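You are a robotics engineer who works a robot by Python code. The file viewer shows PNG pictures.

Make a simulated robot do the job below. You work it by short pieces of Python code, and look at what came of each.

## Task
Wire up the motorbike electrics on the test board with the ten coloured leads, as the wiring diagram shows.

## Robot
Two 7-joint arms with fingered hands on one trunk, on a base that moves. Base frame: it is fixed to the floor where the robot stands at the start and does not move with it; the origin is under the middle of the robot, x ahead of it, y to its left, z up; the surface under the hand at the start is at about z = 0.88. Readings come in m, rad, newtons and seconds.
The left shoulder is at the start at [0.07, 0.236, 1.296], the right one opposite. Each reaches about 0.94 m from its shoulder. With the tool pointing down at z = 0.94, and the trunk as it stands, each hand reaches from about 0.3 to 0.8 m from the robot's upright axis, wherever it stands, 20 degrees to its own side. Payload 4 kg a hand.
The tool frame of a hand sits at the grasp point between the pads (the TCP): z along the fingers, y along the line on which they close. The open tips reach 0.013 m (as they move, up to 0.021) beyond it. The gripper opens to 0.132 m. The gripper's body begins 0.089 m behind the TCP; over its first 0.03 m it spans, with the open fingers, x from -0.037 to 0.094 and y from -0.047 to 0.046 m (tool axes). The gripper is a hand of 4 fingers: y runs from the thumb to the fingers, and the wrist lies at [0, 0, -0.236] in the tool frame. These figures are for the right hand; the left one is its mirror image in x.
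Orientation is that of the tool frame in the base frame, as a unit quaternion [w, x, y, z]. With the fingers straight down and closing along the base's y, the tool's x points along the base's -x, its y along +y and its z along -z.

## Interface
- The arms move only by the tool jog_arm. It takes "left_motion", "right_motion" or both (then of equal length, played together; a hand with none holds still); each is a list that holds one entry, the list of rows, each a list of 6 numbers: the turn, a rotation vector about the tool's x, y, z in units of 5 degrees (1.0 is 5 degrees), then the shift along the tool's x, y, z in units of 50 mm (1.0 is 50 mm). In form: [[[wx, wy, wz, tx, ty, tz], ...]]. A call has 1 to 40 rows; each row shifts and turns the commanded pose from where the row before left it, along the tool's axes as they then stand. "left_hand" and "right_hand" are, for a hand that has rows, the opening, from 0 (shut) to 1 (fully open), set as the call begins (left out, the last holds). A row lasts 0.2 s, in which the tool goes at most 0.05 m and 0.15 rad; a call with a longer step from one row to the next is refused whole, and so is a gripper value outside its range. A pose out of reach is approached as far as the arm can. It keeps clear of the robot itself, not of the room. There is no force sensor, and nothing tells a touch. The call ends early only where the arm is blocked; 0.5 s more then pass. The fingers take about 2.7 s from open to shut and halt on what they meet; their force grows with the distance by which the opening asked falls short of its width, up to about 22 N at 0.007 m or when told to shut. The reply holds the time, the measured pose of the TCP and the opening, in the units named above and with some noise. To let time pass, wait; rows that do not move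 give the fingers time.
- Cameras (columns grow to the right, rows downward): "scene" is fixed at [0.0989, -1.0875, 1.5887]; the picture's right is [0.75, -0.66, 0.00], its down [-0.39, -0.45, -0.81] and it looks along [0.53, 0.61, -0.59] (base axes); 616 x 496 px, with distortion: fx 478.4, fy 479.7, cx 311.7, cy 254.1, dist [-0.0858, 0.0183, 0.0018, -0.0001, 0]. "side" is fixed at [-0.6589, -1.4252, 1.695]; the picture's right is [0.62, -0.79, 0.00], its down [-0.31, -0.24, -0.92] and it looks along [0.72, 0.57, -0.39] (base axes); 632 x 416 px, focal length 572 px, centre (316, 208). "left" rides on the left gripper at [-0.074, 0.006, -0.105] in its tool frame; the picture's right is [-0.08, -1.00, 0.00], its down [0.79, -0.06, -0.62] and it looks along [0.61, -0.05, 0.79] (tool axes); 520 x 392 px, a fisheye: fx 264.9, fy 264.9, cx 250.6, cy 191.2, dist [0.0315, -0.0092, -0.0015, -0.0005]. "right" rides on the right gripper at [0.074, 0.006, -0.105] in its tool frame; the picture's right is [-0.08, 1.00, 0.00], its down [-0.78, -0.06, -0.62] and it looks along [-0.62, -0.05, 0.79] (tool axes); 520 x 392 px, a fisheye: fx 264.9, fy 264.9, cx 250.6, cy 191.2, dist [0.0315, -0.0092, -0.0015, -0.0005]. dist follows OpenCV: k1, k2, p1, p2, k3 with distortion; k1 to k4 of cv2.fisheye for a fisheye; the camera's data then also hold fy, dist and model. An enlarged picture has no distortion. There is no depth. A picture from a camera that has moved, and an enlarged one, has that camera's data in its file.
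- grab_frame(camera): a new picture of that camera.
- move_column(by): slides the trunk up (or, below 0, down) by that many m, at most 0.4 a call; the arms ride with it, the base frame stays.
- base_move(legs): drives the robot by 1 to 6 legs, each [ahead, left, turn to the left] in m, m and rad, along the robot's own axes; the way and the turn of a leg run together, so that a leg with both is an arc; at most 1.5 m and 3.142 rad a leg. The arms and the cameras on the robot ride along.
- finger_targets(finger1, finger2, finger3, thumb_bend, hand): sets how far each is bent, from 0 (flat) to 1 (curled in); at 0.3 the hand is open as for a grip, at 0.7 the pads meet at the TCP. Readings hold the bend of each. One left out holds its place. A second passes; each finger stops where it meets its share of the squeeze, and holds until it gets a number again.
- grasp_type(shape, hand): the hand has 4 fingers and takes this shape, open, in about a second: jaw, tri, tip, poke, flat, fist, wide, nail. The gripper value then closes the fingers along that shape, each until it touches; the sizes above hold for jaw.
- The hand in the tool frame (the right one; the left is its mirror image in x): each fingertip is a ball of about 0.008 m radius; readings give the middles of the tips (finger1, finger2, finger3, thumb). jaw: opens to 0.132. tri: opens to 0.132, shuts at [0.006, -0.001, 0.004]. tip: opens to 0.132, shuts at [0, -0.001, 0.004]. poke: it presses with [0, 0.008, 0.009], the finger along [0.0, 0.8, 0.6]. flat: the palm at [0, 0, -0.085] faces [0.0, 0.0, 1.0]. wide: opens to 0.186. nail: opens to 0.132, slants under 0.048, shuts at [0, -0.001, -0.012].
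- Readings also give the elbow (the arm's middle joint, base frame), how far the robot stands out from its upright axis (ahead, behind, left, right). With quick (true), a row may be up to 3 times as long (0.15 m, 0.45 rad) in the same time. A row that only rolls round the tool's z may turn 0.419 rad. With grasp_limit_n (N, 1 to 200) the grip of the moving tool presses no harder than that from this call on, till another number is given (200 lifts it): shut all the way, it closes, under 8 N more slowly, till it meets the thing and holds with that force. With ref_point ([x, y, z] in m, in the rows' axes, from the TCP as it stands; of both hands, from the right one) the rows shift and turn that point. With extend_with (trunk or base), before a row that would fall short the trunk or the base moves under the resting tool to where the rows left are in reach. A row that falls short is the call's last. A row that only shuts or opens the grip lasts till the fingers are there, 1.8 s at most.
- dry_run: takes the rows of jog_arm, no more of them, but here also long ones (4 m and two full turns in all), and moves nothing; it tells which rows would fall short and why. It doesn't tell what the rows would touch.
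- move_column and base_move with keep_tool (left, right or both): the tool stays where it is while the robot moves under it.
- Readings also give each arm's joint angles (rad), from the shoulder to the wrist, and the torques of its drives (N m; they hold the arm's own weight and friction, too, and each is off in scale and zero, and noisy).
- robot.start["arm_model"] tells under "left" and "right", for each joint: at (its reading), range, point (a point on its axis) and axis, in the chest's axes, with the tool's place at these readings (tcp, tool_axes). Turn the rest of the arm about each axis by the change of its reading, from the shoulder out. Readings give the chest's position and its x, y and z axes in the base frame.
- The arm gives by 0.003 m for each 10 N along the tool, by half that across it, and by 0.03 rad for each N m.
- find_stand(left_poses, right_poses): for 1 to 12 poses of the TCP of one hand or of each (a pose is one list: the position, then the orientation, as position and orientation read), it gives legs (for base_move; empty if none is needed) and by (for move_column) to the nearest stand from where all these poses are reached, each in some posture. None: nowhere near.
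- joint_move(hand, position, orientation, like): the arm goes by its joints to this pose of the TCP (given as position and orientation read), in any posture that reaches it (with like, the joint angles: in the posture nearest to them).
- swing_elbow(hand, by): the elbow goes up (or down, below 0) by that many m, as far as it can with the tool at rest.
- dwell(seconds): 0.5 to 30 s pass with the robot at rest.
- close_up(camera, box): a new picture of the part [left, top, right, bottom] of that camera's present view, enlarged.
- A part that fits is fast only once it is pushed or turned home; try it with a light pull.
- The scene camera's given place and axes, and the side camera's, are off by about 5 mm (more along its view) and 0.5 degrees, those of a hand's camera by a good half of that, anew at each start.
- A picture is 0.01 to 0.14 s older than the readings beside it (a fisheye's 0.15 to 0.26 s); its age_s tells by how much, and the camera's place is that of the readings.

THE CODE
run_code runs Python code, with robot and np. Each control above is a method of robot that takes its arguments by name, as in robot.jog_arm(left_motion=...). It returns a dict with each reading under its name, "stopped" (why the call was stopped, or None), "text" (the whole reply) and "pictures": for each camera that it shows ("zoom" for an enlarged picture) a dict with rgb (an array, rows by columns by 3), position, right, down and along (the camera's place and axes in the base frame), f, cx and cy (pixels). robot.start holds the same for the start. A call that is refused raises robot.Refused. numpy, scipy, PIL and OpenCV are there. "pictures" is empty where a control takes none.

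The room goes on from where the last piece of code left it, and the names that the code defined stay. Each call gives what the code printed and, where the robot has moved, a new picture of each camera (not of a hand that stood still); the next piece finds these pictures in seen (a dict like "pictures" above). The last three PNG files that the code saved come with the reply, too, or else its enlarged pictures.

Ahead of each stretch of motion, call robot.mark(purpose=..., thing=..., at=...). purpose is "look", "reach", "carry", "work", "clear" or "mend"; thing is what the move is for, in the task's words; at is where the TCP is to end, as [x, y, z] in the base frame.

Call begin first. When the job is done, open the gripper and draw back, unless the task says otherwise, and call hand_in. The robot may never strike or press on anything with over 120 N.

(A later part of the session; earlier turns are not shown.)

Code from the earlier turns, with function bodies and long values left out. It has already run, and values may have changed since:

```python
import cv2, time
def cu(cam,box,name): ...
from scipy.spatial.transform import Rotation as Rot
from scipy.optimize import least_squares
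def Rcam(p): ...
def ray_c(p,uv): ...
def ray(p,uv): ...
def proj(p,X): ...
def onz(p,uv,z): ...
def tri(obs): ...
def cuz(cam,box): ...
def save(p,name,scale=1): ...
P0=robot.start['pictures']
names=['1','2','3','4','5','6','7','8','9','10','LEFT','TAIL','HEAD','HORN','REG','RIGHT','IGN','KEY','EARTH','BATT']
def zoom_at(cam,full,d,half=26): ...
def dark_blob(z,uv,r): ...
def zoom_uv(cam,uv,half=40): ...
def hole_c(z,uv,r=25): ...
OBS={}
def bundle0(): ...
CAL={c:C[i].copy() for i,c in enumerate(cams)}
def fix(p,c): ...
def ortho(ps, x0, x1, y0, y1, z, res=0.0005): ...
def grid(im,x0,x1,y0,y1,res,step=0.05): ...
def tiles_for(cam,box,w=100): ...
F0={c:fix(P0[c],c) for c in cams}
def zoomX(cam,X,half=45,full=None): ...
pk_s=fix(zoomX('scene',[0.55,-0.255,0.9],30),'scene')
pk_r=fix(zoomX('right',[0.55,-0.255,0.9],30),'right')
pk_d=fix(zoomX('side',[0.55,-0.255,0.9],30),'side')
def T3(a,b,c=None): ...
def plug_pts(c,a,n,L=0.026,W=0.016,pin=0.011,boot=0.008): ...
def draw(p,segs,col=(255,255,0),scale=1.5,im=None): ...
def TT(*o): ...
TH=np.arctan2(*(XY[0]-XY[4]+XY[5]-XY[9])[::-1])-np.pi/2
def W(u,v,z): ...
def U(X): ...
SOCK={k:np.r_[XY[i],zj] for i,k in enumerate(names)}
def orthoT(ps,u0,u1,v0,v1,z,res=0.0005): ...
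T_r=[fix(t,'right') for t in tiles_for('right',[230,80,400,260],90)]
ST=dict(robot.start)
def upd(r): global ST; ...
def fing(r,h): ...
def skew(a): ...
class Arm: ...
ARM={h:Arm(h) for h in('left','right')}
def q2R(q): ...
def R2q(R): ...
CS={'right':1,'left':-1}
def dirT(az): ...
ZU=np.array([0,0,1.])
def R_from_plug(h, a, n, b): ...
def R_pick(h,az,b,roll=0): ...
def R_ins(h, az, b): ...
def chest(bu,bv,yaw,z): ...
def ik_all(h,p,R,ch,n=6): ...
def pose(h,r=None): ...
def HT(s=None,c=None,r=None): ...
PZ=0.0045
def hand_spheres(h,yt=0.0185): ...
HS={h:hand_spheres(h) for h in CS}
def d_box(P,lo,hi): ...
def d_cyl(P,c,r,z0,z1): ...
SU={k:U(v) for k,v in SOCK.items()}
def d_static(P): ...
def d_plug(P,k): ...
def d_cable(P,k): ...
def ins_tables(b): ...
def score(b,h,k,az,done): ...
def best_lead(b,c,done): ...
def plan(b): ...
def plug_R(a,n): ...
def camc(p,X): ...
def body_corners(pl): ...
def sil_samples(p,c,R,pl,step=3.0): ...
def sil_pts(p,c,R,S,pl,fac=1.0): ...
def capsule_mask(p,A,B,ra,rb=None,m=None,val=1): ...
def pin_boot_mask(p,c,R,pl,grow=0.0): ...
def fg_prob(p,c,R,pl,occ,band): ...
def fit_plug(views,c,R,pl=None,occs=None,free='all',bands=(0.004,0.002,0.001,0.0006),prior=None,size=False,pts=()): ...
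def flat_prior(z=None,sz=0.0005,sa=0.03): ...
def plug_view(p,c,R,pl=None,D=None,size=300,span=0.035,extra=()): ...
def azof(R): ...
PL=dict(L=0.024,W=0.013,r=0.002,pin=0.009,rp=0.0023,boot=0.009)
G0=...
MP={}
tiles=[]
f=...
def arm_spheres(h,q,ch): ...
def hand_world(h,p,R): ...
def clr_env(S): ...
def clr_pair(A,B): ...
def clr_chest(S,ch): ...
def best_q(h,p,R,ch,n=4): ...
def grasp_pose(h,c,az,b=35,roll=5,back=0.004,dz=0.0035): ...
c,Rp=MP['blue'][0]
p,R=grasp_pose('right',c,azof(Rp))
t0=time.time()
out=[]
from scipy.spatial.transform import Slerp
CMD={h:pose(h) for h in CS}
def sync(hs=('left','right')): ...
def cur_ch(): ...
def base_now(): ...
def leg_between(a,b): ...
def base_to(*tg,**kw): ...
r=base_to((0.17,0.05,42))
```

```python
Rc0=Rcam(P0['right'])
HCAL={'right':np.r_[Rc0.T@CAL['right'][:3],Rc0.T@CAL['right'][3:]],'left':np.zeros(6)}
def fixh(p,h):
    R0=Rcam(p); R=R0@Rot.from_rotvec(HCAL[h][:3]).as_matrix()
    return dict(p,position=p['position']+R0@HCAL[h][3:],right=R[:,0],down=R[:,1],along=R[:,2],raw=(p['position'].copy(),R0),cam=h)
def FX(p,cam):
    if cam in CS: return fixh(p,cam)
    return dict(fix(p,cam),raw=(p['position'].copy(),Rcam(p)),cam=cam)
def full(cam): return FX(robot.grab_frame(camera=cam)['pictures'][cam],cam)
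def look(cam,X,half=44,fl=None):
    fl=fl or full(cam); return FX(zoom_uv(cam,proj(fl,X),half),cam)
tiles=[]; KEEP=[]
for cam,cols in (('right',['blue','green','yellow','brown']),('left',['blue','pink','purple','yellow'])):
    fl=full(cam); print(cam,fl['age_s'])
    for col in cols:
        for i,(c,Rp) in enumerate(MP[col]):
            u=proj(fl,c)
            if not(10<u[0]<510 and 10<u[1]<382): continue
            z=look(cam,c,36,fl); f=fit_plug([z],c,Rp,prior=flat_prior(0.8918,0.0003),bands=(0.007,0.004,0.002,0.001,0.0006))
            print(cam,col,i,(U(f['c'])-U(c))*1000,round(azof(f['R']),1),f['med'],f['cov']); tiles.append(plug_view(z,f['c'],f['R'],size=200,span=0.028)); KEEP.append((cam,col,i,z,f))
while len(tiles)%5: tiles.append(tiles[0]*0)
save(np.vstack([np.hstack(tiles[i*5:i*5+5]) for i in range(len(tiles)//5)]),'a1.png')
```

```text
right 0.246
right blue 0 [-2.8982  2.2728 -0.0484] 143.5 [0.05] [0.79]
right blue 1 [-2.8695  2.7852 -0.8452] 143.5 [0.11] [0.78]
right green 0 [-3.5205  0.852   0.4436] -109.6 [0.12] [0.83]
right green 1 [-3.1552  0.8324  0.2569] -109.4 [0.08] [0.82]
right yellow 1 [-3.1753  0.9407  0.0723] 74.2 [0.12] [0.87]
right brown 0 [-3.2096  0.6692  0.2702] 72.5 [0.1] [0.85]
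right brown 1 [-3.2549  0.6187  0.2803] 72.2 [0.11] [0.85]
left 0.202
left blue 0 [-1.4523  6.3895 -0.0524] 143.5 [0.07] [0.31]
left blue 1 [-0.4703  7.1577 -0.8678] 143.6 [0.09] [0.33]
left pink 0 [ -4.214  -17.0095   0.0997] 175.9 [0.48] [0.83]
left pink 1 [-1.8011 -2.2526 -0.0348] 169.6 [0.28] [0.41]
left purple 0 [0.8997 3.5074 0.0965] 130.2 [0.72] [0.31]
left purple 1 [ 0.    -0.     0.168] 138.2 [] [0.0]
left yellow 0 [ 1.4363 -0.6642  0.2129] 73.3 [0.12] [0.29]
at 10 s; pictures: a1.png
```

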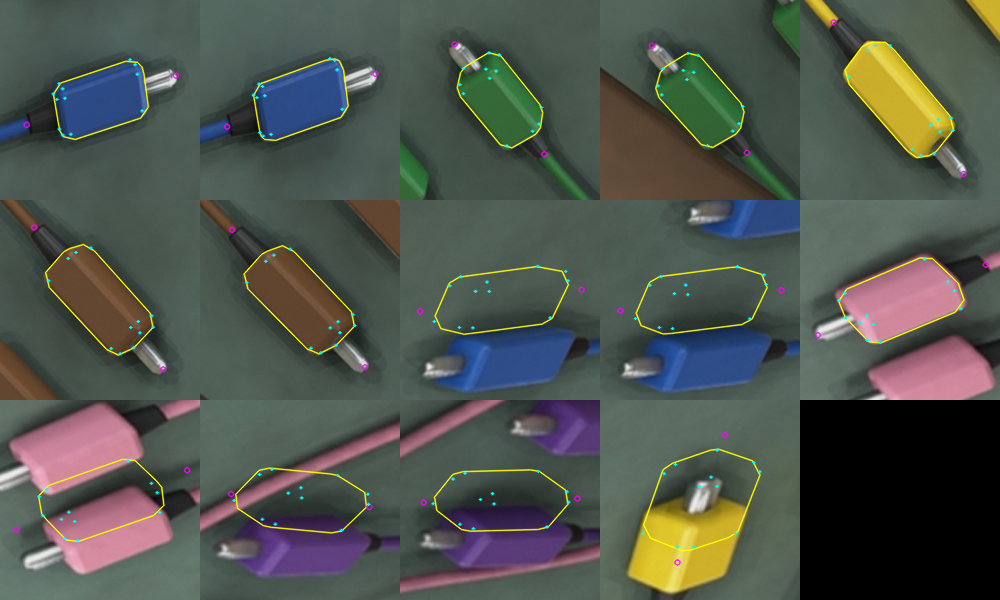

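```python
def colmask(rgb,col):
    hsv=cv2.cvtColor(cv2.GaussianBlur(rgb,(0,0),1.0),cv2.COLOR_RGB2HSV).astype(float); H,S,V=hsv[...,0]*2,hsv[...,1]/255,hsv[...,2]/255
    hd=lambda c,w: np.abs((H-c+180)%360-180)<w
    return {'blue':hd(220,16)&(S>0.45)&(V>0.15),'green':hd(125,20)&(S>0.38)&(V>0.12),'yellow':hd(50,9)&(S>0.6)&(V>0.3),'brown':hd(24,10)&(S>0.42)&(V>0.12)&(V<0.62),
     'orange':hd(26,10)&(S>0.65)&(V>0.4),'red':hd(1,10)&(S>0.6)&(V>0.2),'pink':hd(338,14)&(S>0.25)&(V>0.35),'purple':hd(272,16)&(S>0.35)&(V>0.15),
     'white':(S<0.12)&(V>0.5),'black':(V<0.22)&(S<0.3)}[col].astype(np.float32)
def coarse(p,c,R,col,rad=0.025,z=None):
    m=colmask(p['rgb'],col); uv=sil_pts(p,c,R,sil_samples(p,c,R,PL),PL); u0=proj(p,c); pxm=p['f']/camc(p,c)[2]
    h=int(np.abs(uv-u0).max()*1.35)+2; t=np.zeros((2*h+1,2*h+1),np.float32); t2=t.copy()
    cv2.fillConvexPoly(t,cv2.convexHull(np.int32(np.round(uv-u0+h))),1); cv2.fillConvexPoly(t2,cv2.convexHull(np.int32(np.round((uv-u0)*1.3+h))),1)
    k=t/t.sum()-0.5*(t2-t)/(t2-t).sum(); sc=cv2.filter2D(m,-1,k,borderType=cv2.BORDER_CONSTANT)
    yy,xx=np.mgrid[:m.shape[0],:m.shape[1]]; d=np.hypot(xx-u0[0],yy-u0[1])/pxm/rad; sc=sc-0.15*d**2-(d>1)*2
    y,x=np.unravel_index(np.argmax(sc),sc.shape); dr=ray(p,(x,y))
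    return (p['position']+dr*np.linalg.norm(c-p['position']) if z is None else onz(p,(x,y),z)),sc[y,x]
BO=[]  # (cam, image id, raw position, raw R, feature, direction in raw camera axes, sigma)
def add_obs(p,img,feat,X,sig):
    d=camc(p,X); BO.append((p['cam'],img,p['raw'][0],p['raw'][1],feat,d/np.linalg.norm(d),sig))
for (c,k),d in OBS.items(): BO.append((c,c+'0',P0[c]['position'],Rcam(P0[c]),k,d,0.0002 if c=='right' else 0.0001))
tiles=[]
good={'scene':[('blue',0),('blue',1),('green',0),('green',1),('yellow',0),('yellow',1),('brown',0),('brown',1),('pink',0),('pink',1),('purple',0),('orange',1),('white',1)]}
good['side']=[g for g in good['scene'] if g[0]!='blue']; good['left']=[('blue',0),('blue',1),('pink',0),('pink',1),('purple',0),('yellow',0),('orange',1)]
good['right']=[('blue',0),('blue',1),('green',0),('green',1),('yellow',1),('brown',0),('brown',1)]
for cam in good:
    fl=full(cam)
    for col,i in good[cam]:
        c,Rp=MP[col][i]; z=look(cam,c,40 if cam in CS else 30,fl)
        if cam=='left':
            d=ray(z,proj(z,c)+[0,0]); c=c+z['down']*0.0
        c1,s_=coarse(z,c,Rp,col,0.018 if cam=='left' else 0.006)
        f=fit_plug([z],c1,Rp,prior=flat_prior(),bands=(0.002,0.001,0.0006))
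        ok=f['cov'][0]>0.6 and f['med'][0]<0.5
        if ok: add_obs(z,cam+('1' if cam in CS else '0'),(col,i),f['c'],0.0004 if cam in CS else 0.00015)
        if cam=='left': tiles.append(plug_view(z,f['c'],f['R'],size=150,span=0.028)); print(col,i,(U(f['c'])-U(c))*1000,f['med'],f['cov'])
        if not ok: print('rej',cam,col,i,f['med'],f['cov'])
# start picture of the right camera
for col,i in [('pink',0),('pink',1),('purple',0),('yellow',0),('yellow',1),('brown',0),('brown',1)]:
    c,Rp=MP[col][i]; best=min(T_r,key=lambda t:np.abs(proj(t,c)-260).max()); z=dict(best,cam='right',raw=(P0['right']['position'],Rcam(P0['right'])))
    f=fit_plug([z],c,Rp,prior=flat_prior(),bands=(0.002,0.001,0.0006)); add_obs(z,'right0',(col,i),f['c'],0.0004); print(col,i,f['med'],f['cov'],end='; ')
save(np.hstack(tiles),'a1.png')
def bundle(extra=None,verbose=True):
    feats=sorted({o[4] for o in BO},key=str); imgs=sorted({o[1] for o in BO if o[0] in CS}); fi={f:i for i,f in enumerate(feats)}; ii={f:i for i,f in enumerate(imgs)}; cs=['scene','side','right','left']
    X0=np.array([SOCK[f] if f in SOCK else (MP[f[0]][f[1]][0] if f[0] in MP and f[1] in(0,1) else FEAT[f]) for f in feats]); n=len(feats); m=len(imgs)
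    ci=np.array([cs.index(o[0]) for o in BO]); Pr=np.array([o[2] for o in BO]); Rr=np.array([o[3] for o in BO]); F=np.array([fi[o[4]] for o in BO]); Dd=np.array([o[5] for o in BO]); Sg=np.array([o[6] for o in BO]); Im=np.array([ii.get(o[1],m) for o in BO])
    js=[fi[k] for k in names]; jp=[fi[f] for f in feats if f not in SOCK and f[0] in MP and f[1] in (0,1)]
    def un(x): return x[:24].reshape(4,6),x[24:24+3*n].reshape(n,3),np.vstack([x[24+3*n:].reshape(m,6),np.zeros(6)])
    def res(x):
        C,X,N=un(x); E=C[ci]+N[Im]; R=Rr@Rot.from_rotvec(E[:,:3]).as_matrix(); o=Pr+np.einsum('nij,nj->ni',Rr,E[:,3:])
        d=np.einsum('ni,nij->nj',X[F]-o,R); d/=np.linalg.norm(d,axis=1,keepdims=True); e=(d-Dd)/Sg[:,None]; e=e/np.sqrt(np.sqrt(1+(e*e).sum(1,keepdims=True)/4))
        s=np.array([1,1,.6,.6])[:,None]; S=X[js]
        r=[e.ravel(),(C[:,:3]/(0.0087*s)).ravel(),(C[:,3:]/(0.005*s)).ravel(),(N[:m,:3]/0.0008).ravel(),(N[:m,3:]/0.0003).ravel(),(S[:,2]-S[:,2].mean())/0.0001,(X[jp,2]-X[jp,2].mean())/0.0003,
           [(np.linalg.norm(S[0]-S[4])-0.144)/0.0001,(np.linalg.norm(S[10]-S[15])-0.405)/0.0002]]
        if extra: r.append(extra(C))
        return np.concatenate(r)
    s=least_squares(res,np.r_[np.zeros(24),X0.ravel(),np.zeros(6*m)],x_scale=0.001); C,X,N=un(s.x)
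    if verbose:
        sd=np.sqrt(np.diag(np.linalg.inv(s.jac.T@s.jac)))[:24].reshape(4,6)
        for i,c in enumerate(cs): print(c,np.round(np.degrees(C[i,:3]),2),np.round(C[i,3:]*1000,1),'sd',np.round(np.degrees(sd[i,:3]),2),np.round(sd[i,3:]*1000,1))
        print('cost',2*s.cost,len(BO),'zs',X[js,2].mean(),'zp',X[jp,2].mean()); print({k:(round(np.degrees(np.linalg.norm(N[i,:3])),2),round(np.linalg.norm(N[i,3:])*1000,2)) for k,i in ii.items()})
    return dict(zip(cs,C)),dict(zip(feats,X))
FEAT={}
print(); Cn,Xn=bundle()
```

```text
blue 0 [-11.6058  -0.8405  13.2126] [0.13] [0.86]
blue 1 [-8.6617 -3.6038  8.0751] [0.13] [0.88]
pink 0 [ -1.6242 -35.0109 -11.775 ] [0.34] [0.83]
pink 1 [  2.2799   0.0862 -15.208 ] [0.2] [0.85]
purple 0 [ -0.708  -22.1638  -4.4024] [0.39] [0.86]
yellow 0 [-11.9278   2.0522  12.6007] [0.23] [0.82]
orange 1 [  0.6413 -19.0062  -6.833 ] [0.3] [0.85]
pink 0 [0.04] [0.84]; pink 1 [0.05] [0.82]; purple 0 [0.08] [0.79]; yellow 0 [0.06] [0.84]; yellow 1 [0.32] [0.83]; brown 0 [0.09] [0.8]; brown 1 [0.09] [0.8]; 
scene [-0.5  -0.14  0.21] [-3.4 -0.4  6.9] sd [0.03 0.08 0.07] [1.9 2.  1.8]
side [ 0.02 -0.16 -0.09] [-0.3  1.   6.1] sd [0.03 0.09 0.05] [2.9 2.1 1.9]
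right [-0.4  -0.29 -0.21] [ 0.1 -2.4 -6.4] sd [0.07 0.08 0.09] [1.4 1.6 1.7]
left [-0.01 -0.18  0.13] [-2.6 -4.3 -1.9] sd [0.14 0.13 0.16] [1.5 2.  1.9]
cost 189.8622755624695 104 zs 0.916207558969831 zp 0.8966941479781205
{'left1': (np.float64(0.01), np.float64(0.05)), 'right0': (np.float64(0.04), np.float64(0.2)), 'right1': (np.float64(0.03), np.float64(0.21))}
at 10 s; pictures: a1.png
```

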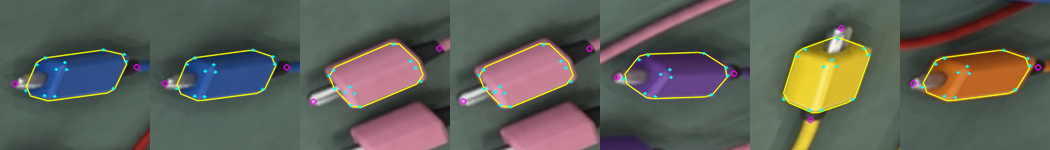

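```python
BO=[o for o in BO if not(o[0]=='left' and o[4]==('pink',1))]
Cn,Xn=bundle()
def apply_cal(Cn,Xn):
    global ZP,ZS
    for c in Cn: HCAL[c]=Cn[c]
    for k in names: SOCK[k]=Xn[k].copy()
    ZS=np.mean([SOCK[k][2] for k in names])
    for k in names: SOCK[k][2]=ZS
    ks=[f for f in Xn if f not in SOCK and f[0] in MP and f[1] in (0,1)]; ZP=np.mean([Xn[f][2] for f in ks])
    d=np.mean([Xn[f]-MP[f[0]][f[1]][0] for f in ks],axis=0)
    for col in MP:
        for i in (0,1):
            c=Xn[col,i].copy() if (col,i) in Xn else MP[col][i][0]+d; c[2]=ZP; MP[col][i]=(c,MP[col][i][1])
    return d
def FX(p,cam): return fixh(p,cam)
print(apply_cal(Cn,Xn),ZS,ZP); print({k:U(SOCK[k])-SU[k] for k in ('1','10','RIGHT','LEFT')})
OFF=np.mean([U(SOCK[k])-SU[k] for k in names],axis=0)
def clr_env(S): return (d_static(U(S[:,:3])-OFF)-S[:,3]).min()
def logR(R): return cv2.Rodrigues(np.ascontiguousarray(R))[0].ravel()
def expR(w): return cv2.Rodrigues(np.array(w,float))[0]
def dense(way,M=200,blend=0.12):
    # way: list of (p,R); straight pieces with rounded corners
    P=np.array([w[0] for w in way]); Rs=Rot.from_matrix([w[1] for w in way])
    L=np.array([max(np.linalg.norm(P[i+1]-P[i]),0.3*(Rs[i+1]*Rs[i].inv()).magnitude(),1e-5) for i in range(len(P)-1)]); s=np.r_[0,np.cumsum(L)]
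    t=np.linspace(0,s[-1],M); p=np.c_[[np.interp(t,s,P[:,k]) for k in range(3)]].T; q=Slerp(s,Rs)(t).as_quat()
    for i in range(1,M):
        if q[i]@q[i-1]<0: q[i]*=-1
    Y=np.c_[p,q]
    if len(way)>2:
        w=max(1,int(min(blend*s[-1],0.8*L.min())/s[-1]*M)); k=np.hanning(2*w+3)[1:-1]; k/=k.sum()
        Yp=np.vstack([2*Y[0]-Y[w:0:-1],Y,2*Y[-1]-Y[-2:-w-2:-1]]); Y=np.c_[[np.convolve(Yp[:,j],k,'valid') for j in range(7)]].T
    return Y,s[-1]
def traj(ways,v=0.035,nmin=2,n=None):
    Ds={h:dense([CMD[h]]+list(w)) for h,w in ways.items()}
    Lm=max(d[1] for d in Ds.values()); n=n or max(nmin,int(np.ceil(Lm/v*1.25))+1)
    a=0.2; tt=np.linspace(0,1,n+1); vel=np.minimum(1,np.minimum((tt[1:]+tt[:-1])/2,1-(tt[1:]+tt[:-1])/2)/a+0.1); ss=np.cumsum(vel)/vel.sum()
    out={}
    for h,(Y,L) in Ds.items():
        Z=np.c_[[np.interp(ss,np.linspace(0,1,len(Y)),Y[:,j]) for j in range(7)]].T; out[h]=[(z[:3],Rot.from_quat(z[3:]).as_matrix()) for z in Z]
    return out
def to_rows(start,T):
    p,R=start; rows=[]
    for p1,R1 in T:
        rows.append([float(x) for x in np.r_[logR(R.T@R1)/np.radians(5),R.T@(p1-p)/0.05]]); p,R=p1,R1
    return rows
def sim(T,verbose=True):
    ch=cur_ch(); q={h:np.array(ST[h+'_joint angles']) for h in CS}; n=len(next(iter(T.values()))); rep={h:[9,9,9,0] for h in T}; pair=9
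    for i in range(n):
        S={}
        for h in CS:
            p,R=T[h][i] if h in T else CMD[h]
            if h in T:
                q[h],e,m=ARM[h].ik((p-ch[0])@ch[1],ch[1].T@R,q[h],it=14)
            A=arm_spheres(h,q[h],ch); H=hand_world(h,p,R); S[h]=np.vstack([A,H])
            if h in T: r=rep[h]; rep[h]=[min(r[0],m),min(r[1],clr_env(A)),min(r[2],clr_env(H)),max(r[3],e)]
        pair=min(pair,clr_pair(S['left'],S['right']))
    if verbose:
        for h in T: print(' sim',h,'jm,arm,hand,err',np.round(rep[h],3),np.round(q[h],2))
        print(' sim rows',n,'pair',round(pair,3))
    return rep,pair
def dry(T):
    n=len(next(iter(T.values()))); k=int(np.ceil(n/40)); idx=sorted(set(list(range(n-1,-1,-k))))
    r=robot.dry_run(**{h+'_motion':[to_rows(CMD[h],[T[h][i] for i in idx])] for h in T}); t=r['text'].split('\n')[0]
    if 'every row' not in t: t=' | '.join(l for l in r['text'].split('\n') if 'fingertips' not in l)
    print(' dry:',t); return t.startswith('every row')
def err(h):
    p,R=pose(h); return np.round(U(p-CMD[h][0])*1000,1),round(np.degrees(np.linalg.norm(logR(R@CMD[h][1].T))),2)
def run(T,hands={},quiet=False,**kw):
    n=len(next(iter(T.values())))
    for s in range(0,n,40):
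        a={h+'_motion':[to_rows(CMD[h],T[h][s:s+40])] for h in T}
        if s==0: a.update({h+'_hand':float(o) for h,o in hands.items()})
        r=upd(robot.jog_arm(**a,**kw))
        for h in T: CMD[h]=T[h][min(s+40,n)-1]
        if r['stopped']: print('STOPPED',r['stopped']); break
    if not quiet or r['stopped']:
        for h in T: print(' ran',h,'t',r['time_s'],'err',*err(h),'open',r[h+'_opening'],'q',np.round(r[h+'_joint angles'],2))
    return r
def RB(a,l,z):  # robot axes -> base frame
    ch=cur_ch(); f=ch[1][:,0]*[1,1,0]; f/=np.linalg.norm(f); return np.r_[ch[0][:2],0]+f*a+np.cross(ZU,f)*l+ZU*z
c,Rp=MP['blue'][0]; pg,Rg=grasp_pose('right',c,143.5)
hov=(pg+ZU*0.045,Rg)
yaw=base_now()[2]
Lready=(RB(0.42,0.30,1.10),R_ins('left',yaw-25,30))
Rl=CMD['left'][1]; Lmid=(RB(0.44,0.2,1.16),expR(ZU*np.radians(-100))@Rl)
for sg in (-1,1):
    Lmid=(RB(0.44,0.2,1.16),expR(ZU*np.radians(-100 if sg<0 else 80))@Rl)
    T=traj({'right':[((CMD['right'][0]+hov[0])/2+ZU*0.02,Slerp([0,1],Rot.from_matrix([CMD['right'][1],Rg]))(0.55).as_matrix()),hov],'left':[Lmid,Lready]}); sim(T); dry(T)
```

```text
scene [-0.5  -0.14  0.2 ] [-3.4 -0.7  6.7] sd [0.03 0.08 0.07] [1.9 2.  1.8]
side [ 0.02 -0.16 -0.09] [-0.2  0.7  6. ] sd [0.03 0.09 0.05] [2.9 2.1 1.9]
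right [-0.41 -0.28 -0.21] [ 0.1 -2.1 -6.6] sd [0.07 0.08 0.09] [1.4 1.6 1.7]
left [ 0.1  -0.11  0.17] [-2.6 -4.  -1. ] sd [0.13 0.13 0.16] [1.5 2.  1.9]
cost 37.013065563798655 103 zs 0.9165287806981354 zp 0.8969893551728106
{'left1': (np.float64(0.01), np.float64(0.05)), 'right0': (np.float64(0.04), np.float64(0.21)), 'right1': (np.float64(0.03), np.float64(0.21))}
[-0.0084 -0.0001  0.0051] 0.9165287806981354 0.8969893551728106
{'1': array([-0.0062,  0.0021,  0.0051]), '10': array([-0.0055,  0.003 ,  0.0051]), 'RIGHT': array([-0.0063,  0.0044,  0.0051]), 'LEFT': array([-0.0071,  0.0014,  0.0051])}
 sim right jm,arm,hand,err [ 0.094 -0.007 -0.007  0.   ] [-1.06  2.06  0.25  1.65 -0.14  1.04  2.17]
 sim left jm,arm,hand,err [0.03  0.281 0.284 0.326] [ 2.1  -0.37 -2.54  2.48 -1.44 -0.42 -2.97]
 sim rows 40 pair 0.267
 dry: left hand would fall short: row 17, 18, 19, 20, 21, 22, 23, 24, 25, 26, 27, 28, 29, 30, 31, 32, 33, 34, 35 (row 17: joint 3, 7 at its end (1 is at the shoulder); short by 0.007 m and 0.087 rad; the last pose is in reach with the trunk moved by -0.05 m; with extend_with the robot looks for a place from which the rows are in reach)
 sim right jm,arm,hand,err [ 0.092 -0.007 -0.007  0.   ] [-1.06  2.06  0.26  1.64 -0.14  1.04  2.16]
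 sim left jm,arm,hand,err [0.03  0.371 0.289 0.008] [ 0.78  1.46 -0.37  2.48 -1.44  0.02  0.55]
 sim rows 31 pair 0.267
 dry: every row is in reach
at 10 s; pictures: scene, side
```

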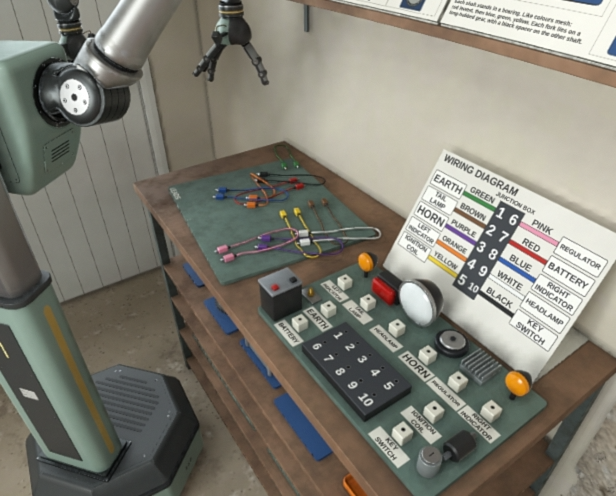

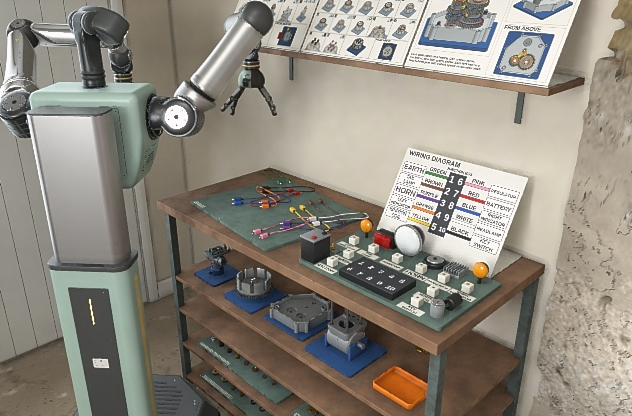

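```python
def sl(Ra,Rb,t): return expR(logR(Rb@Ra.T)*t)@Ra
Lready=(RB(0.52,0.22,1.03),R_ins('left',yaw-30,30)); Lmid=(RB(0.49,0.17,1.11),expR(ZU*np.radians(80))@Rl)
pm=CMD['right'][0]*0.6+hov[0]*0.4; pm[2]=1.06; pm-=dirT(0)*0.02
T=traj({'right':[(pm,sl(CMD['right'][1],Rg,0.3)),hov],'left':[Lmid,Lready]}); rep,pair=sim(T)
if dry(T) and rep['right'][1]>0.025 and pair>0.05:
    robot.mark(purpose='reach',thing='blue lead',at=[float(x) for x in pg])
    r=run(T,hands={'right':0.021/0.132,'left':0.04/0.132}); fing(r,'right'); fing(r,'left')
```

```text
sim right jm,arm,hand,err [0.093 0.03  0.03  0.   ] [-1.06  2.06  0.26  1.65 -0.14  1.04  2.16]
 sim left jm,arm,hand,err [0.213 0.37  0.186 0.   ] [ 1.66  1.14 -1.65  2.22 -1.1  -0.23  0.5 ]
 sim rows 30 pair 0.266
 dry: every row is in reach
 ran right t 17.4 err [-1.6 -1.5  1.9] 0.4 open 0.0209 q [-1.13  1.96  0.46  1.65 -0.42  1.01  2.  ]
 ran left t 17.4 err [-0.4 -0.7  1.1] 0.38 open 0.0407 q [ 1.99  1.11 -2.05  2.24 -0.94 -0.19  0.54]
right 17.4 0.0209 tip [0.01, 0.64, 0.01, 0.64] [[0.0227, 0.1027, -0.0117], [0.0001, 0.0177, 0.0049], [-0.0227, 0.1031, -0.012], [0.0003, -0.0205, 0.0048]]
left 17.4 0.0407 tip [0.03, 0.58, 0.03, 0.58] [[-0.0233, 0.1002, -0.0103], [0.0002, 0.0279, 0.0047], [0.0234, 0.0992, -0.01], [0.0004, -0.0295, 0.0037]]
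at 17 s; pictures: scene, right, left, side
```

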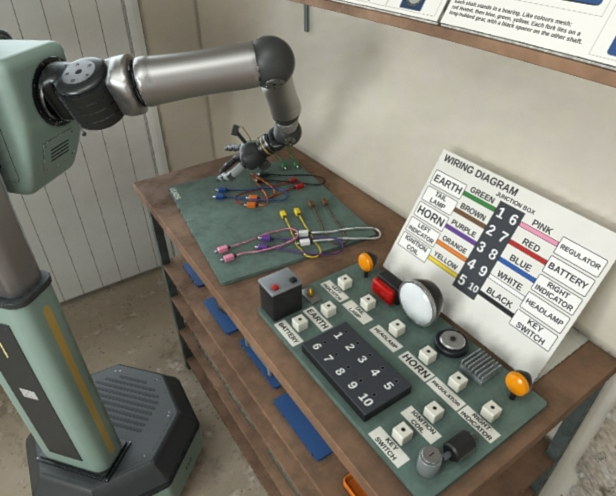

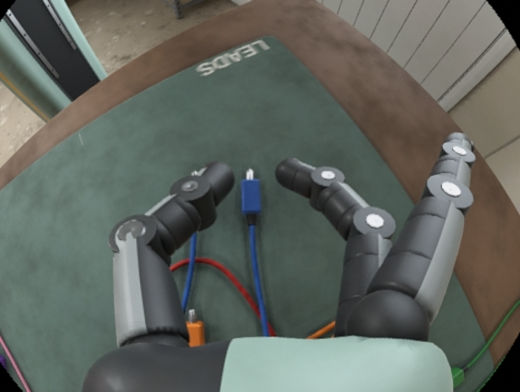

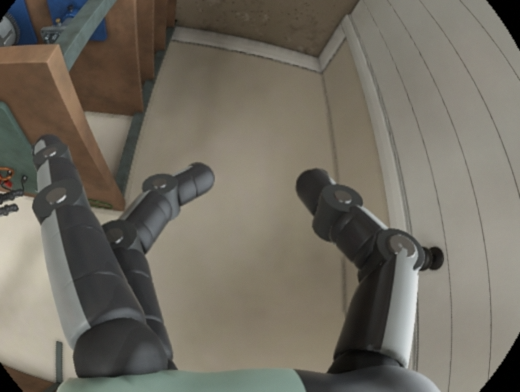

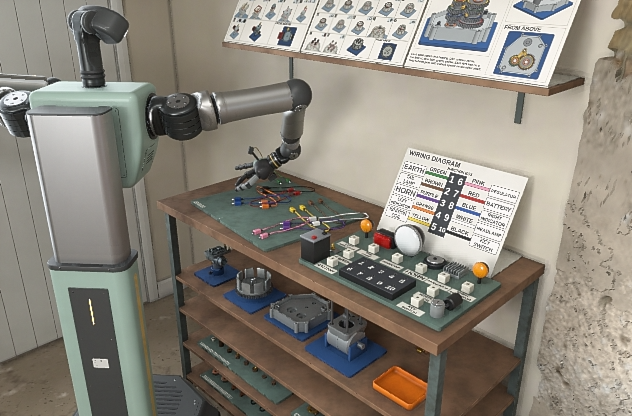

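```python
fl=full('right'); c,Rp=MP['blue'][0]
z=look('right',c,44,fl); c1,_=coarse(z,c,Rp,'blue',0.008); f=fit_plug([z],c1,Rp,prior=flat_prior(),bands=(0.002,0.001,0.0005,0.0003))
print(U(f['c']),(U(f['c'])-U(c))*1000,azof(f['R']),f['med'],f['cov'],f['sd'])
add_obs(z,'right2',('blue',0),f['c'],0.0006); fb=f; zb=z
p,R=pose('right'); z2_=look('right',p+R[:,2]*0.004,66,fl)
im=z2_['rgb'].copy()
for t in (ST['right_fingertips'][1],ST['right_fingertips'][3]):
    X=p+R@t; u=proj(z2_,X); cv2.circle(im,tuple(np.int32(u*8)),int(8*0.008*z2_['f']/camc(z2_,X)[2]),(255,255,0),1,cv2.LINE_AA,3)
save(np.hstack([plug_view(z,f['c'],f['R'],size=520,span=0.025),im]),'a1.png')
print('cam in tool',(fl['raw'][0]-p)@R, R.T@fl['raw'][1])
```

```text
[0.7049 0.1156 0.8969] [ 0.978  -2.1796 -0.1188] 143.4723212161163 [0.21] [0.75] [0.2042 0.2385 0.9021 1.0371 1.0995 0.1602]
cam in tool [ 0.0742  0.0048 -0.1057] [[-0.0805 -0.783  -0.6168]
 [ 0.9967 -0.0663 -0.046 ]
 [-0.0049 -0.6185  0.7858]]
at 17 s; pictures: a1.png
```

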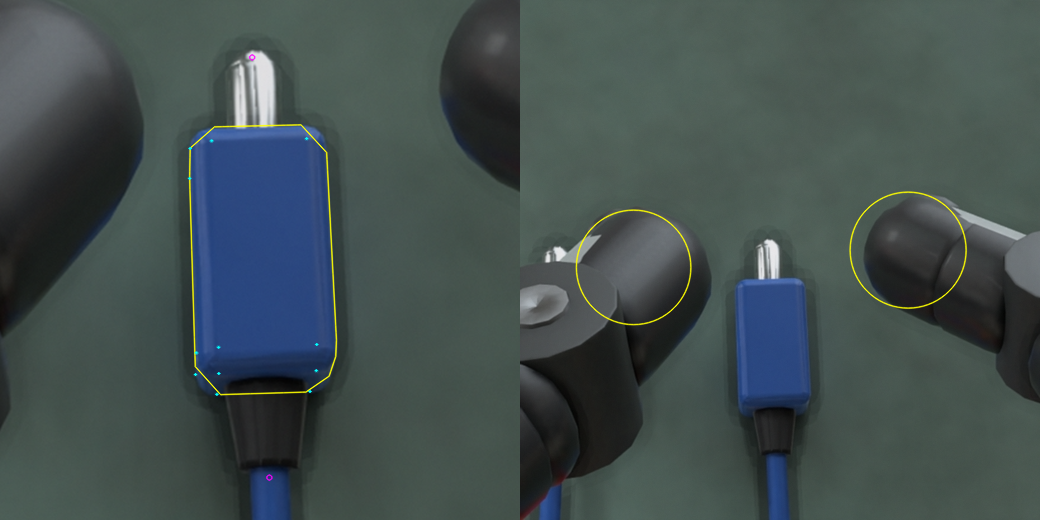

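```python
r=robot.grab_frame(camera='right'); print(r.keys()); print(r['text'][:300])
A=[]
for i in range(6):
    g=robot.grab_frame(camera='right')['pictures']['right']; A.append(np.r_[g['position'],g['along']])
print(np.array(A)); print(ST['right_position'],ST['right_orientation'],CMD['right'][0])
```

```text
dict_keys(['stopped', 'text', 'taken', 'pictures'])
taken
[[ 0.7457 -0.0101  1.0712 -0.1872  0.229  -0.9553]
 [ 0.7457 -0.0101  1.0712 -0.1872  0.229  -0.9553]
 [ 0.7457 -0.0101  1.0712 -0.1872  0.229  -0.9553]
 [ 0.7457 -0.0101  1.0712 -0.1872  0.229  -0.9553]
 [ 0.7457 -0.0101  1.0712 -0.1872  0.229  -0.9553]
 [ 0.7457 -0.0101  1.0712 -0.1872  0.229  -0.9553]]
[0.7174, 0.0247, 0.95] [-0.416, 0.307, 0.831, 0.207] [0.7192 0.026  0.9481]
at 17 s; pictures: none, as the robot has not moved
```

```python
r=upd(robot.dwell(seconds=0.5)); print(r['pictures'].keys(),ST['right_position'],ST['right_orientation'],err('right'),err('left'))
MS={'right':[],'left':[]}
def note_mount(h,g,rd):
    p,R=pose(h,rd); MS[h].append(np.r_[(g['position']-p)@R,logR(R.T@Rcam(g))])
for h in CS:
    note_mount(h,P0[h],robot.start); note_mount(h,robot.grab_frame(camera=h)['pictures'][h],ST); print(h,np.array(MS[h]))
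```

```text
dict_keys([]) [0.7174, 0.0247, 0.95] [-0.415, 0.307, 0.831, 0.207] (array([-1.6, -1.5,  1.9]), np.float64(0.36)) (array([-0.4, -0.6,  1.1]), np.float64(0.38))
right [[ 0.0733  0.0046 -0.1046 -0.5068 -0.546   1.5812]
 [ 0.074   0.0049 -0.1059 -0.5081 -0.5445  1.5859]]
left [[-0.0742  0.0054 -0.105  -0.5036  0.5455 -1.581 ]
 [-0.0753  0.0051 -0.1048 -0.5038  0.5469 -1.5833]]
at 18 s; pictures: scene, side
```

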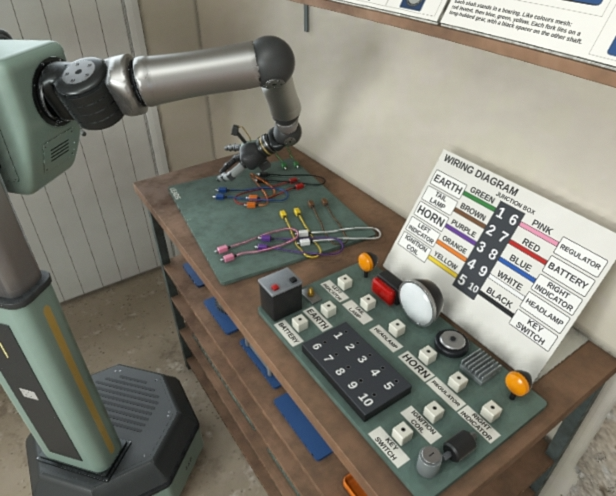

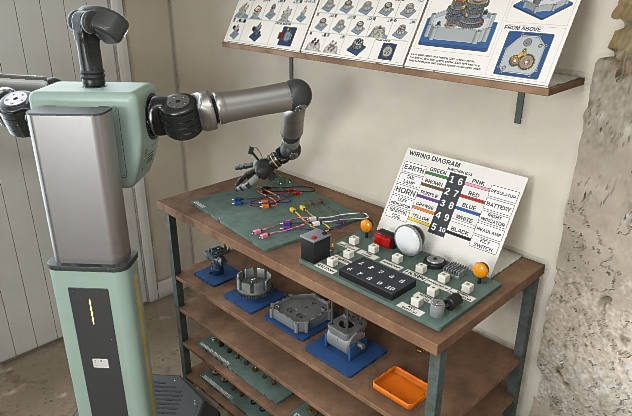

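```python
MNT={'right':(np.array([0.0742,0.0056,-0.105]),expR([-0.5056,-0.5457,1.5828])),'left':(np.array([-0.0742,0.0056,-0.105]),expR([-0.5056,0.5457,-1.5828]))}
def tool_of(p):
    o,Rc=p['raw']; t,Rm=MNT[p['cam']]; R=Rc@Rm.T; return o-R@t,R
def meas(h): return tool_of(full(h))
TOBS=[]
def add_tool_obs(p,uv,Xt,sig=0.002): TOBS.append((p['cam'],ray_c(p,uv)[0],np.array(Xt),sig))
add_tool_obs(z2_,(919-520,251),[0.0001,0.0177,0.0049]); add_tool_obs(z2_,(646-520,272),[0.0003,-0.0205,0.0048])
def extra(C):
    r=[]
    for cam,d,Xt,sig in TOBS:
        E=C[2 if cam=='right' else 3]; t,Rm=MNT[cam]; v=(Xt-t-Rm@E[3:])@(Rm@expR(E[:3])); r.append((v/np.linalg.norm(v)-d)/sig)
    return np.concatenate(r)
# depth of the close view from the plug's size
Cn,Xn=bundle(extra); print(apply_cal(Cn,Xn),ZS,ZP); OFF=np.mean([U(SOCK[k])-SU[k] for k in names],axis=0)
def refix(p): 
    o,R=p['raw']; return fixh(dict(p,position=o,right=R[:,0],down=R[:,1],along=R[:,2]),p['cam'])
zb=refix(zb); f=fit_plug([zb],MP['blue'][0][0],fb['R'],prior=flat_prior(),bands=(0.002,0.001,0.0005,0.0003))
print(U(f['c']),U(MP['blue'][0][0]),azof(f['R']),f['med'],f['cov'])
pm,Rm=meas('right'); print(U(pm-CMD['right'][0])*1000,np.degrees(logR(Rm@CMD['right'][1].T)))
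```

```text
scene [-0.51 -0.05  0.3 ] [-4.2 -0.2  3.8] sd [0.03 0.06 0.06] [1.3 0.9 0.9]
side [ 0.01 -0.04 -0.03] [-2.4  0.2  3.5] sd [0.03 0.07 0.05] [2.2 1.2 1.2]
right [-0.32 -0.39 -0.11] [-1.8 -1.8 -8.1] sd [0.06 0.07 0.07] [0.3 0.2 0.8]
left [ 0.12 -0.15  0.31] [ 0.1 -2.3 -0.3] sd [0.13 0.12 0.15] [1.2 1.8 1.5]
cost 57.22123997813881 104 zs 0.9178272603052434 zp 0.8983664330102117
{'left1': (np.float64(0.01), np.float64(0.02)), 'right0': (np.float64(0.08), np.float64(0.28)), 'right1': (np.float64(0.08), np.float64(0.56)), 'right2': (np.float64(0.04), np.float64(0.55))}
[-0.0008 -0.0033  0.0014] 0.9178272603052434 0.8983664330102117
[0.7039 0.1136 0.8981] [0.704  0.1143 0.8984] 143.40227098315654 [0.17] [0.75]
[-1.1779 -2.4257  2.0922] [ 0.1448 -0.0221  0.0936]
at 18 s; pictures: none, as the robot has not moved
```

```python
def rel(h,p,R,m=None):
    pm,Rm=m or meas(h); return (CMD[h][0]+p-pm, R@Rm.T@CMD[h][1])
pg,Rg=grasp_pose('right',f['c'],azof(f['R']),roll=4.5)
tg=rel('right',pg+ZU*0.003,Rg)
T=traj({'right':[(tg[0]+ZU*0.015,tg[1]),tg]},v=0.012)
r=run(T); pm,Rm=meas('right'); print(U(pm-pg)*1000, ST['right_joint torques'])
fl=full('right'); z=look('right',f['c'],66,fl); f2=fit_plug([z],f['c'],f['R'],prior=flat_prior(),bands=(0.0015,0.001,0.0005,0.0003))
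print(U(f2['c']),azof(f2['R']),f2['med'],f2['cov'],'in tool',(f2['c']-pm)@Rm)
sc=look('scene',f['c'],40)
save(np.hstack([plug_view(z,f2['c'],f2['R'],size=500,span=0.035),sc['rgb']]),'a1.png')
```

```text
ran right t 19.5 err [-2.  -3.1  5.4] 0.37 open 0.0209 q [-1.16  2.2   0.06  1.59  0.32  1.    2.39]
[0.2958 0.1583 6.0365] [13.63, 4.39, 6.09, -3.17, 1.15, 0.49, -0.09]
[0.7045 0.1139 0.8963] 143.71051554960673 [0.15] [0.74] in tool [-0.007  -0.0016  0.0141]
at 20 s; pictures: scene, right, side, a1.png
```

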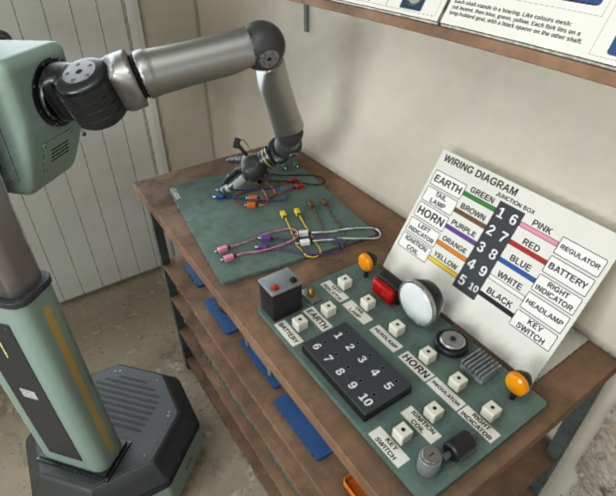

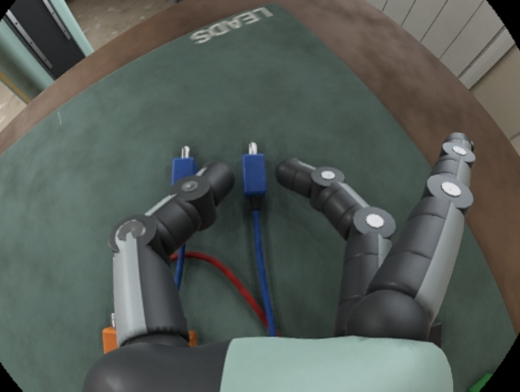

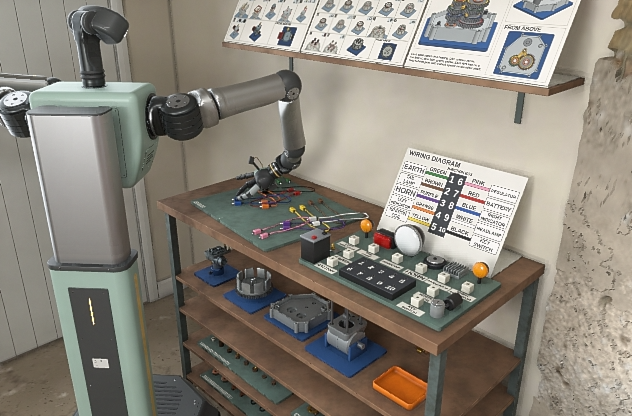

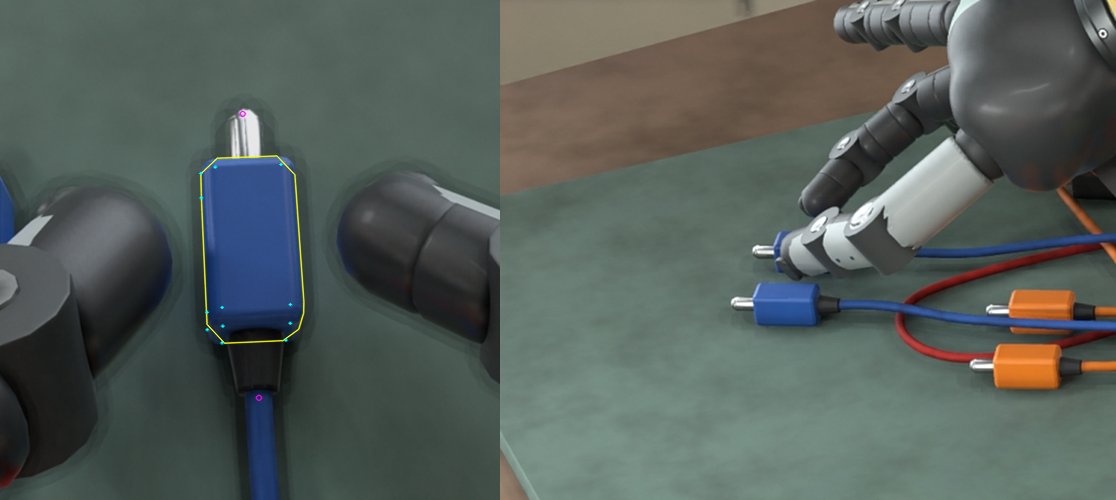

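```python
Xh=pm-Rm[:,2]*0.06
a=look('side',Xh,45); b_=look('scene',Xh,60)
def ovl(p,S,sc=1.5):
    im=cv2.resize(p['rgb'],None,fx=sc,fy=sc,interpolation=cv2.INTER_CUBIC)
    for s in S:
        u=(proj(p,s[:3])+0.5)*sc-0.5; cv2.circle(im,tuple(np.int32(u*8)),int(8*sc*s[3]*p['f']/camc(p,s[:3])[2]),(255,255,0),1,cv2.LINE_AA,3)
    return im
tips=np.c_[np.array(ST['right_fingertips'])@Rm.T+pm,[0.008]*4]; print(U(tips[:,:3]))
save(ovl(a,tips),'a1.png'); save(ovl(b_,tips),'a2.png')
ch=cur_ch(); x,R_,_,_=ARM['right'].fk(np.array(ST['right_joint angles'])); print(U(ch[1]@x+ch[0]-pm)*1000, ST['chest position'],ST['right_position'],pm)
```

```text
[[0.768  0.1924 0.9434]
 [0.7182 0.1265 0.9089]
 [0.7912 0.1791 0.9067]
 [0.6954 0.096  0.9062]]
[-4.4713 -0.8406  3.1858] [0.1811, 0.0344, 1.2966] [0.7177, 0.0212, 0.9105] [0.7189 0.0219 0.9103]
at 20 s; pictures: a1.png, a2.png
```

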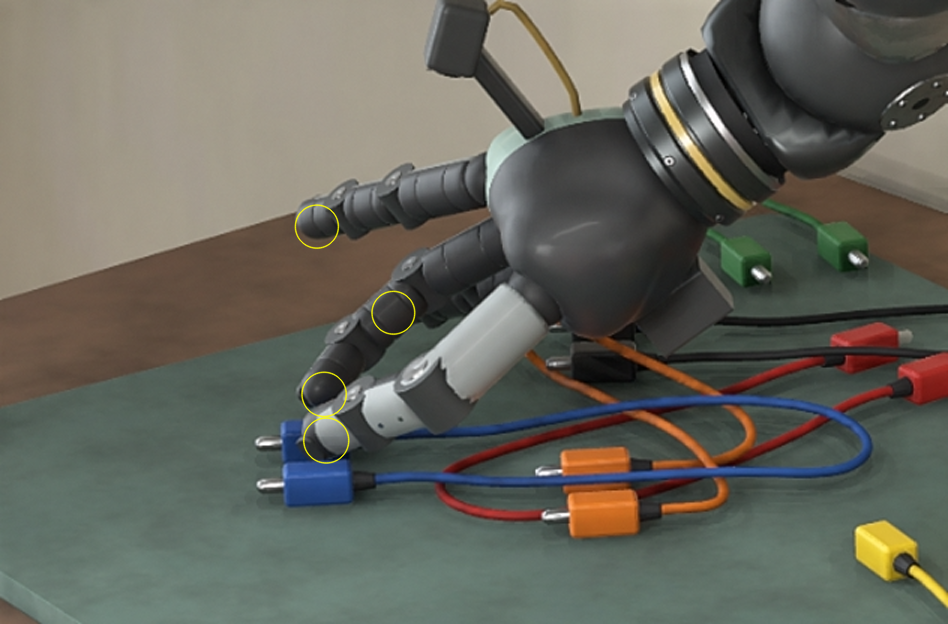

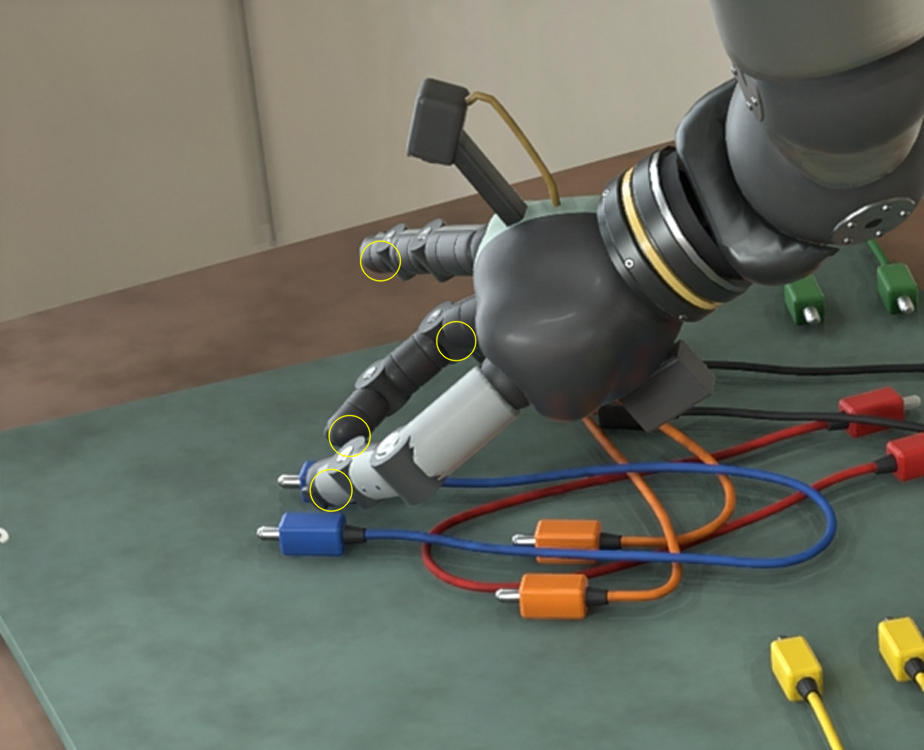

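```python
pg,Rg=grasp_pose('right',f2['c'],azof(f2['R']),roll=3.8,dz=0.004)
T=traj({'right':[rel('right',pg,Rg)]},n=3)
r=run(T); pm,Rm=meas('right'); print(U(pm-pg)*1000,np.degrees(logR(Rm@Rg.T)), ST['right_joint torques']); fing(r,'right')
fl=full('right'); z=look('right',f2['c'],66,fl); f3=fit_plug([z],f2['c'],f2['R'],prior=flat_prior(),bands=(0.0015,0.001,0.0005,0.0003))
print(U(f3['c']),azof(f3['R']),f3['med'],f3['cov'],'in tool',(f3['c']-pm)@Rm)
tips=np.c_[np.array(ST['right_fingertips'])@Rm.T+pm,[0.008]*4]; print(U(tips[:,:3]))
save(np.hstack([plug_view(z,f3['c'],f3['R'],size=416,span=0.035),look('side',pm,25)['rgb']]),'a1.png')
```

```text
ran right t 20.4 err [-2.4 -2.6 15.1] 1.14 open 0.0209 q [-1.15  2.18  0.09  1.6   0.26  1.01  2.36]
[-1.1196 -2.1324  8.452 ] [ 0.3104 -0.6827 -0.4476] [13.14, 5.2, 6.06, -3.53, 1.26, 0.5, -0.01]
right 20.4 0.0209 tip [0.01, 0.64, 0.01, 0.64] [[0.0227, 0.1027, -0.0117], [0.0001, 0.0177, 0.0049], [-0.0227, 0.1031, -0.012], [0.0003, -0.0205, 0.0048]]
[0.7039 0.1131 0.898 ] 143.7708436951247 [0.11] [0.74] in tool [-0.0063 -0.0005  0.0144]
[[0.7673 0.1905 0.9447]
 [0.7175 0.1246 0.9101]
 [0.7904 0.1773 0.9079]
 [0.6947 0.0941 0.9073]]
at 20 s; pictures: scene, side, a1.png
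```

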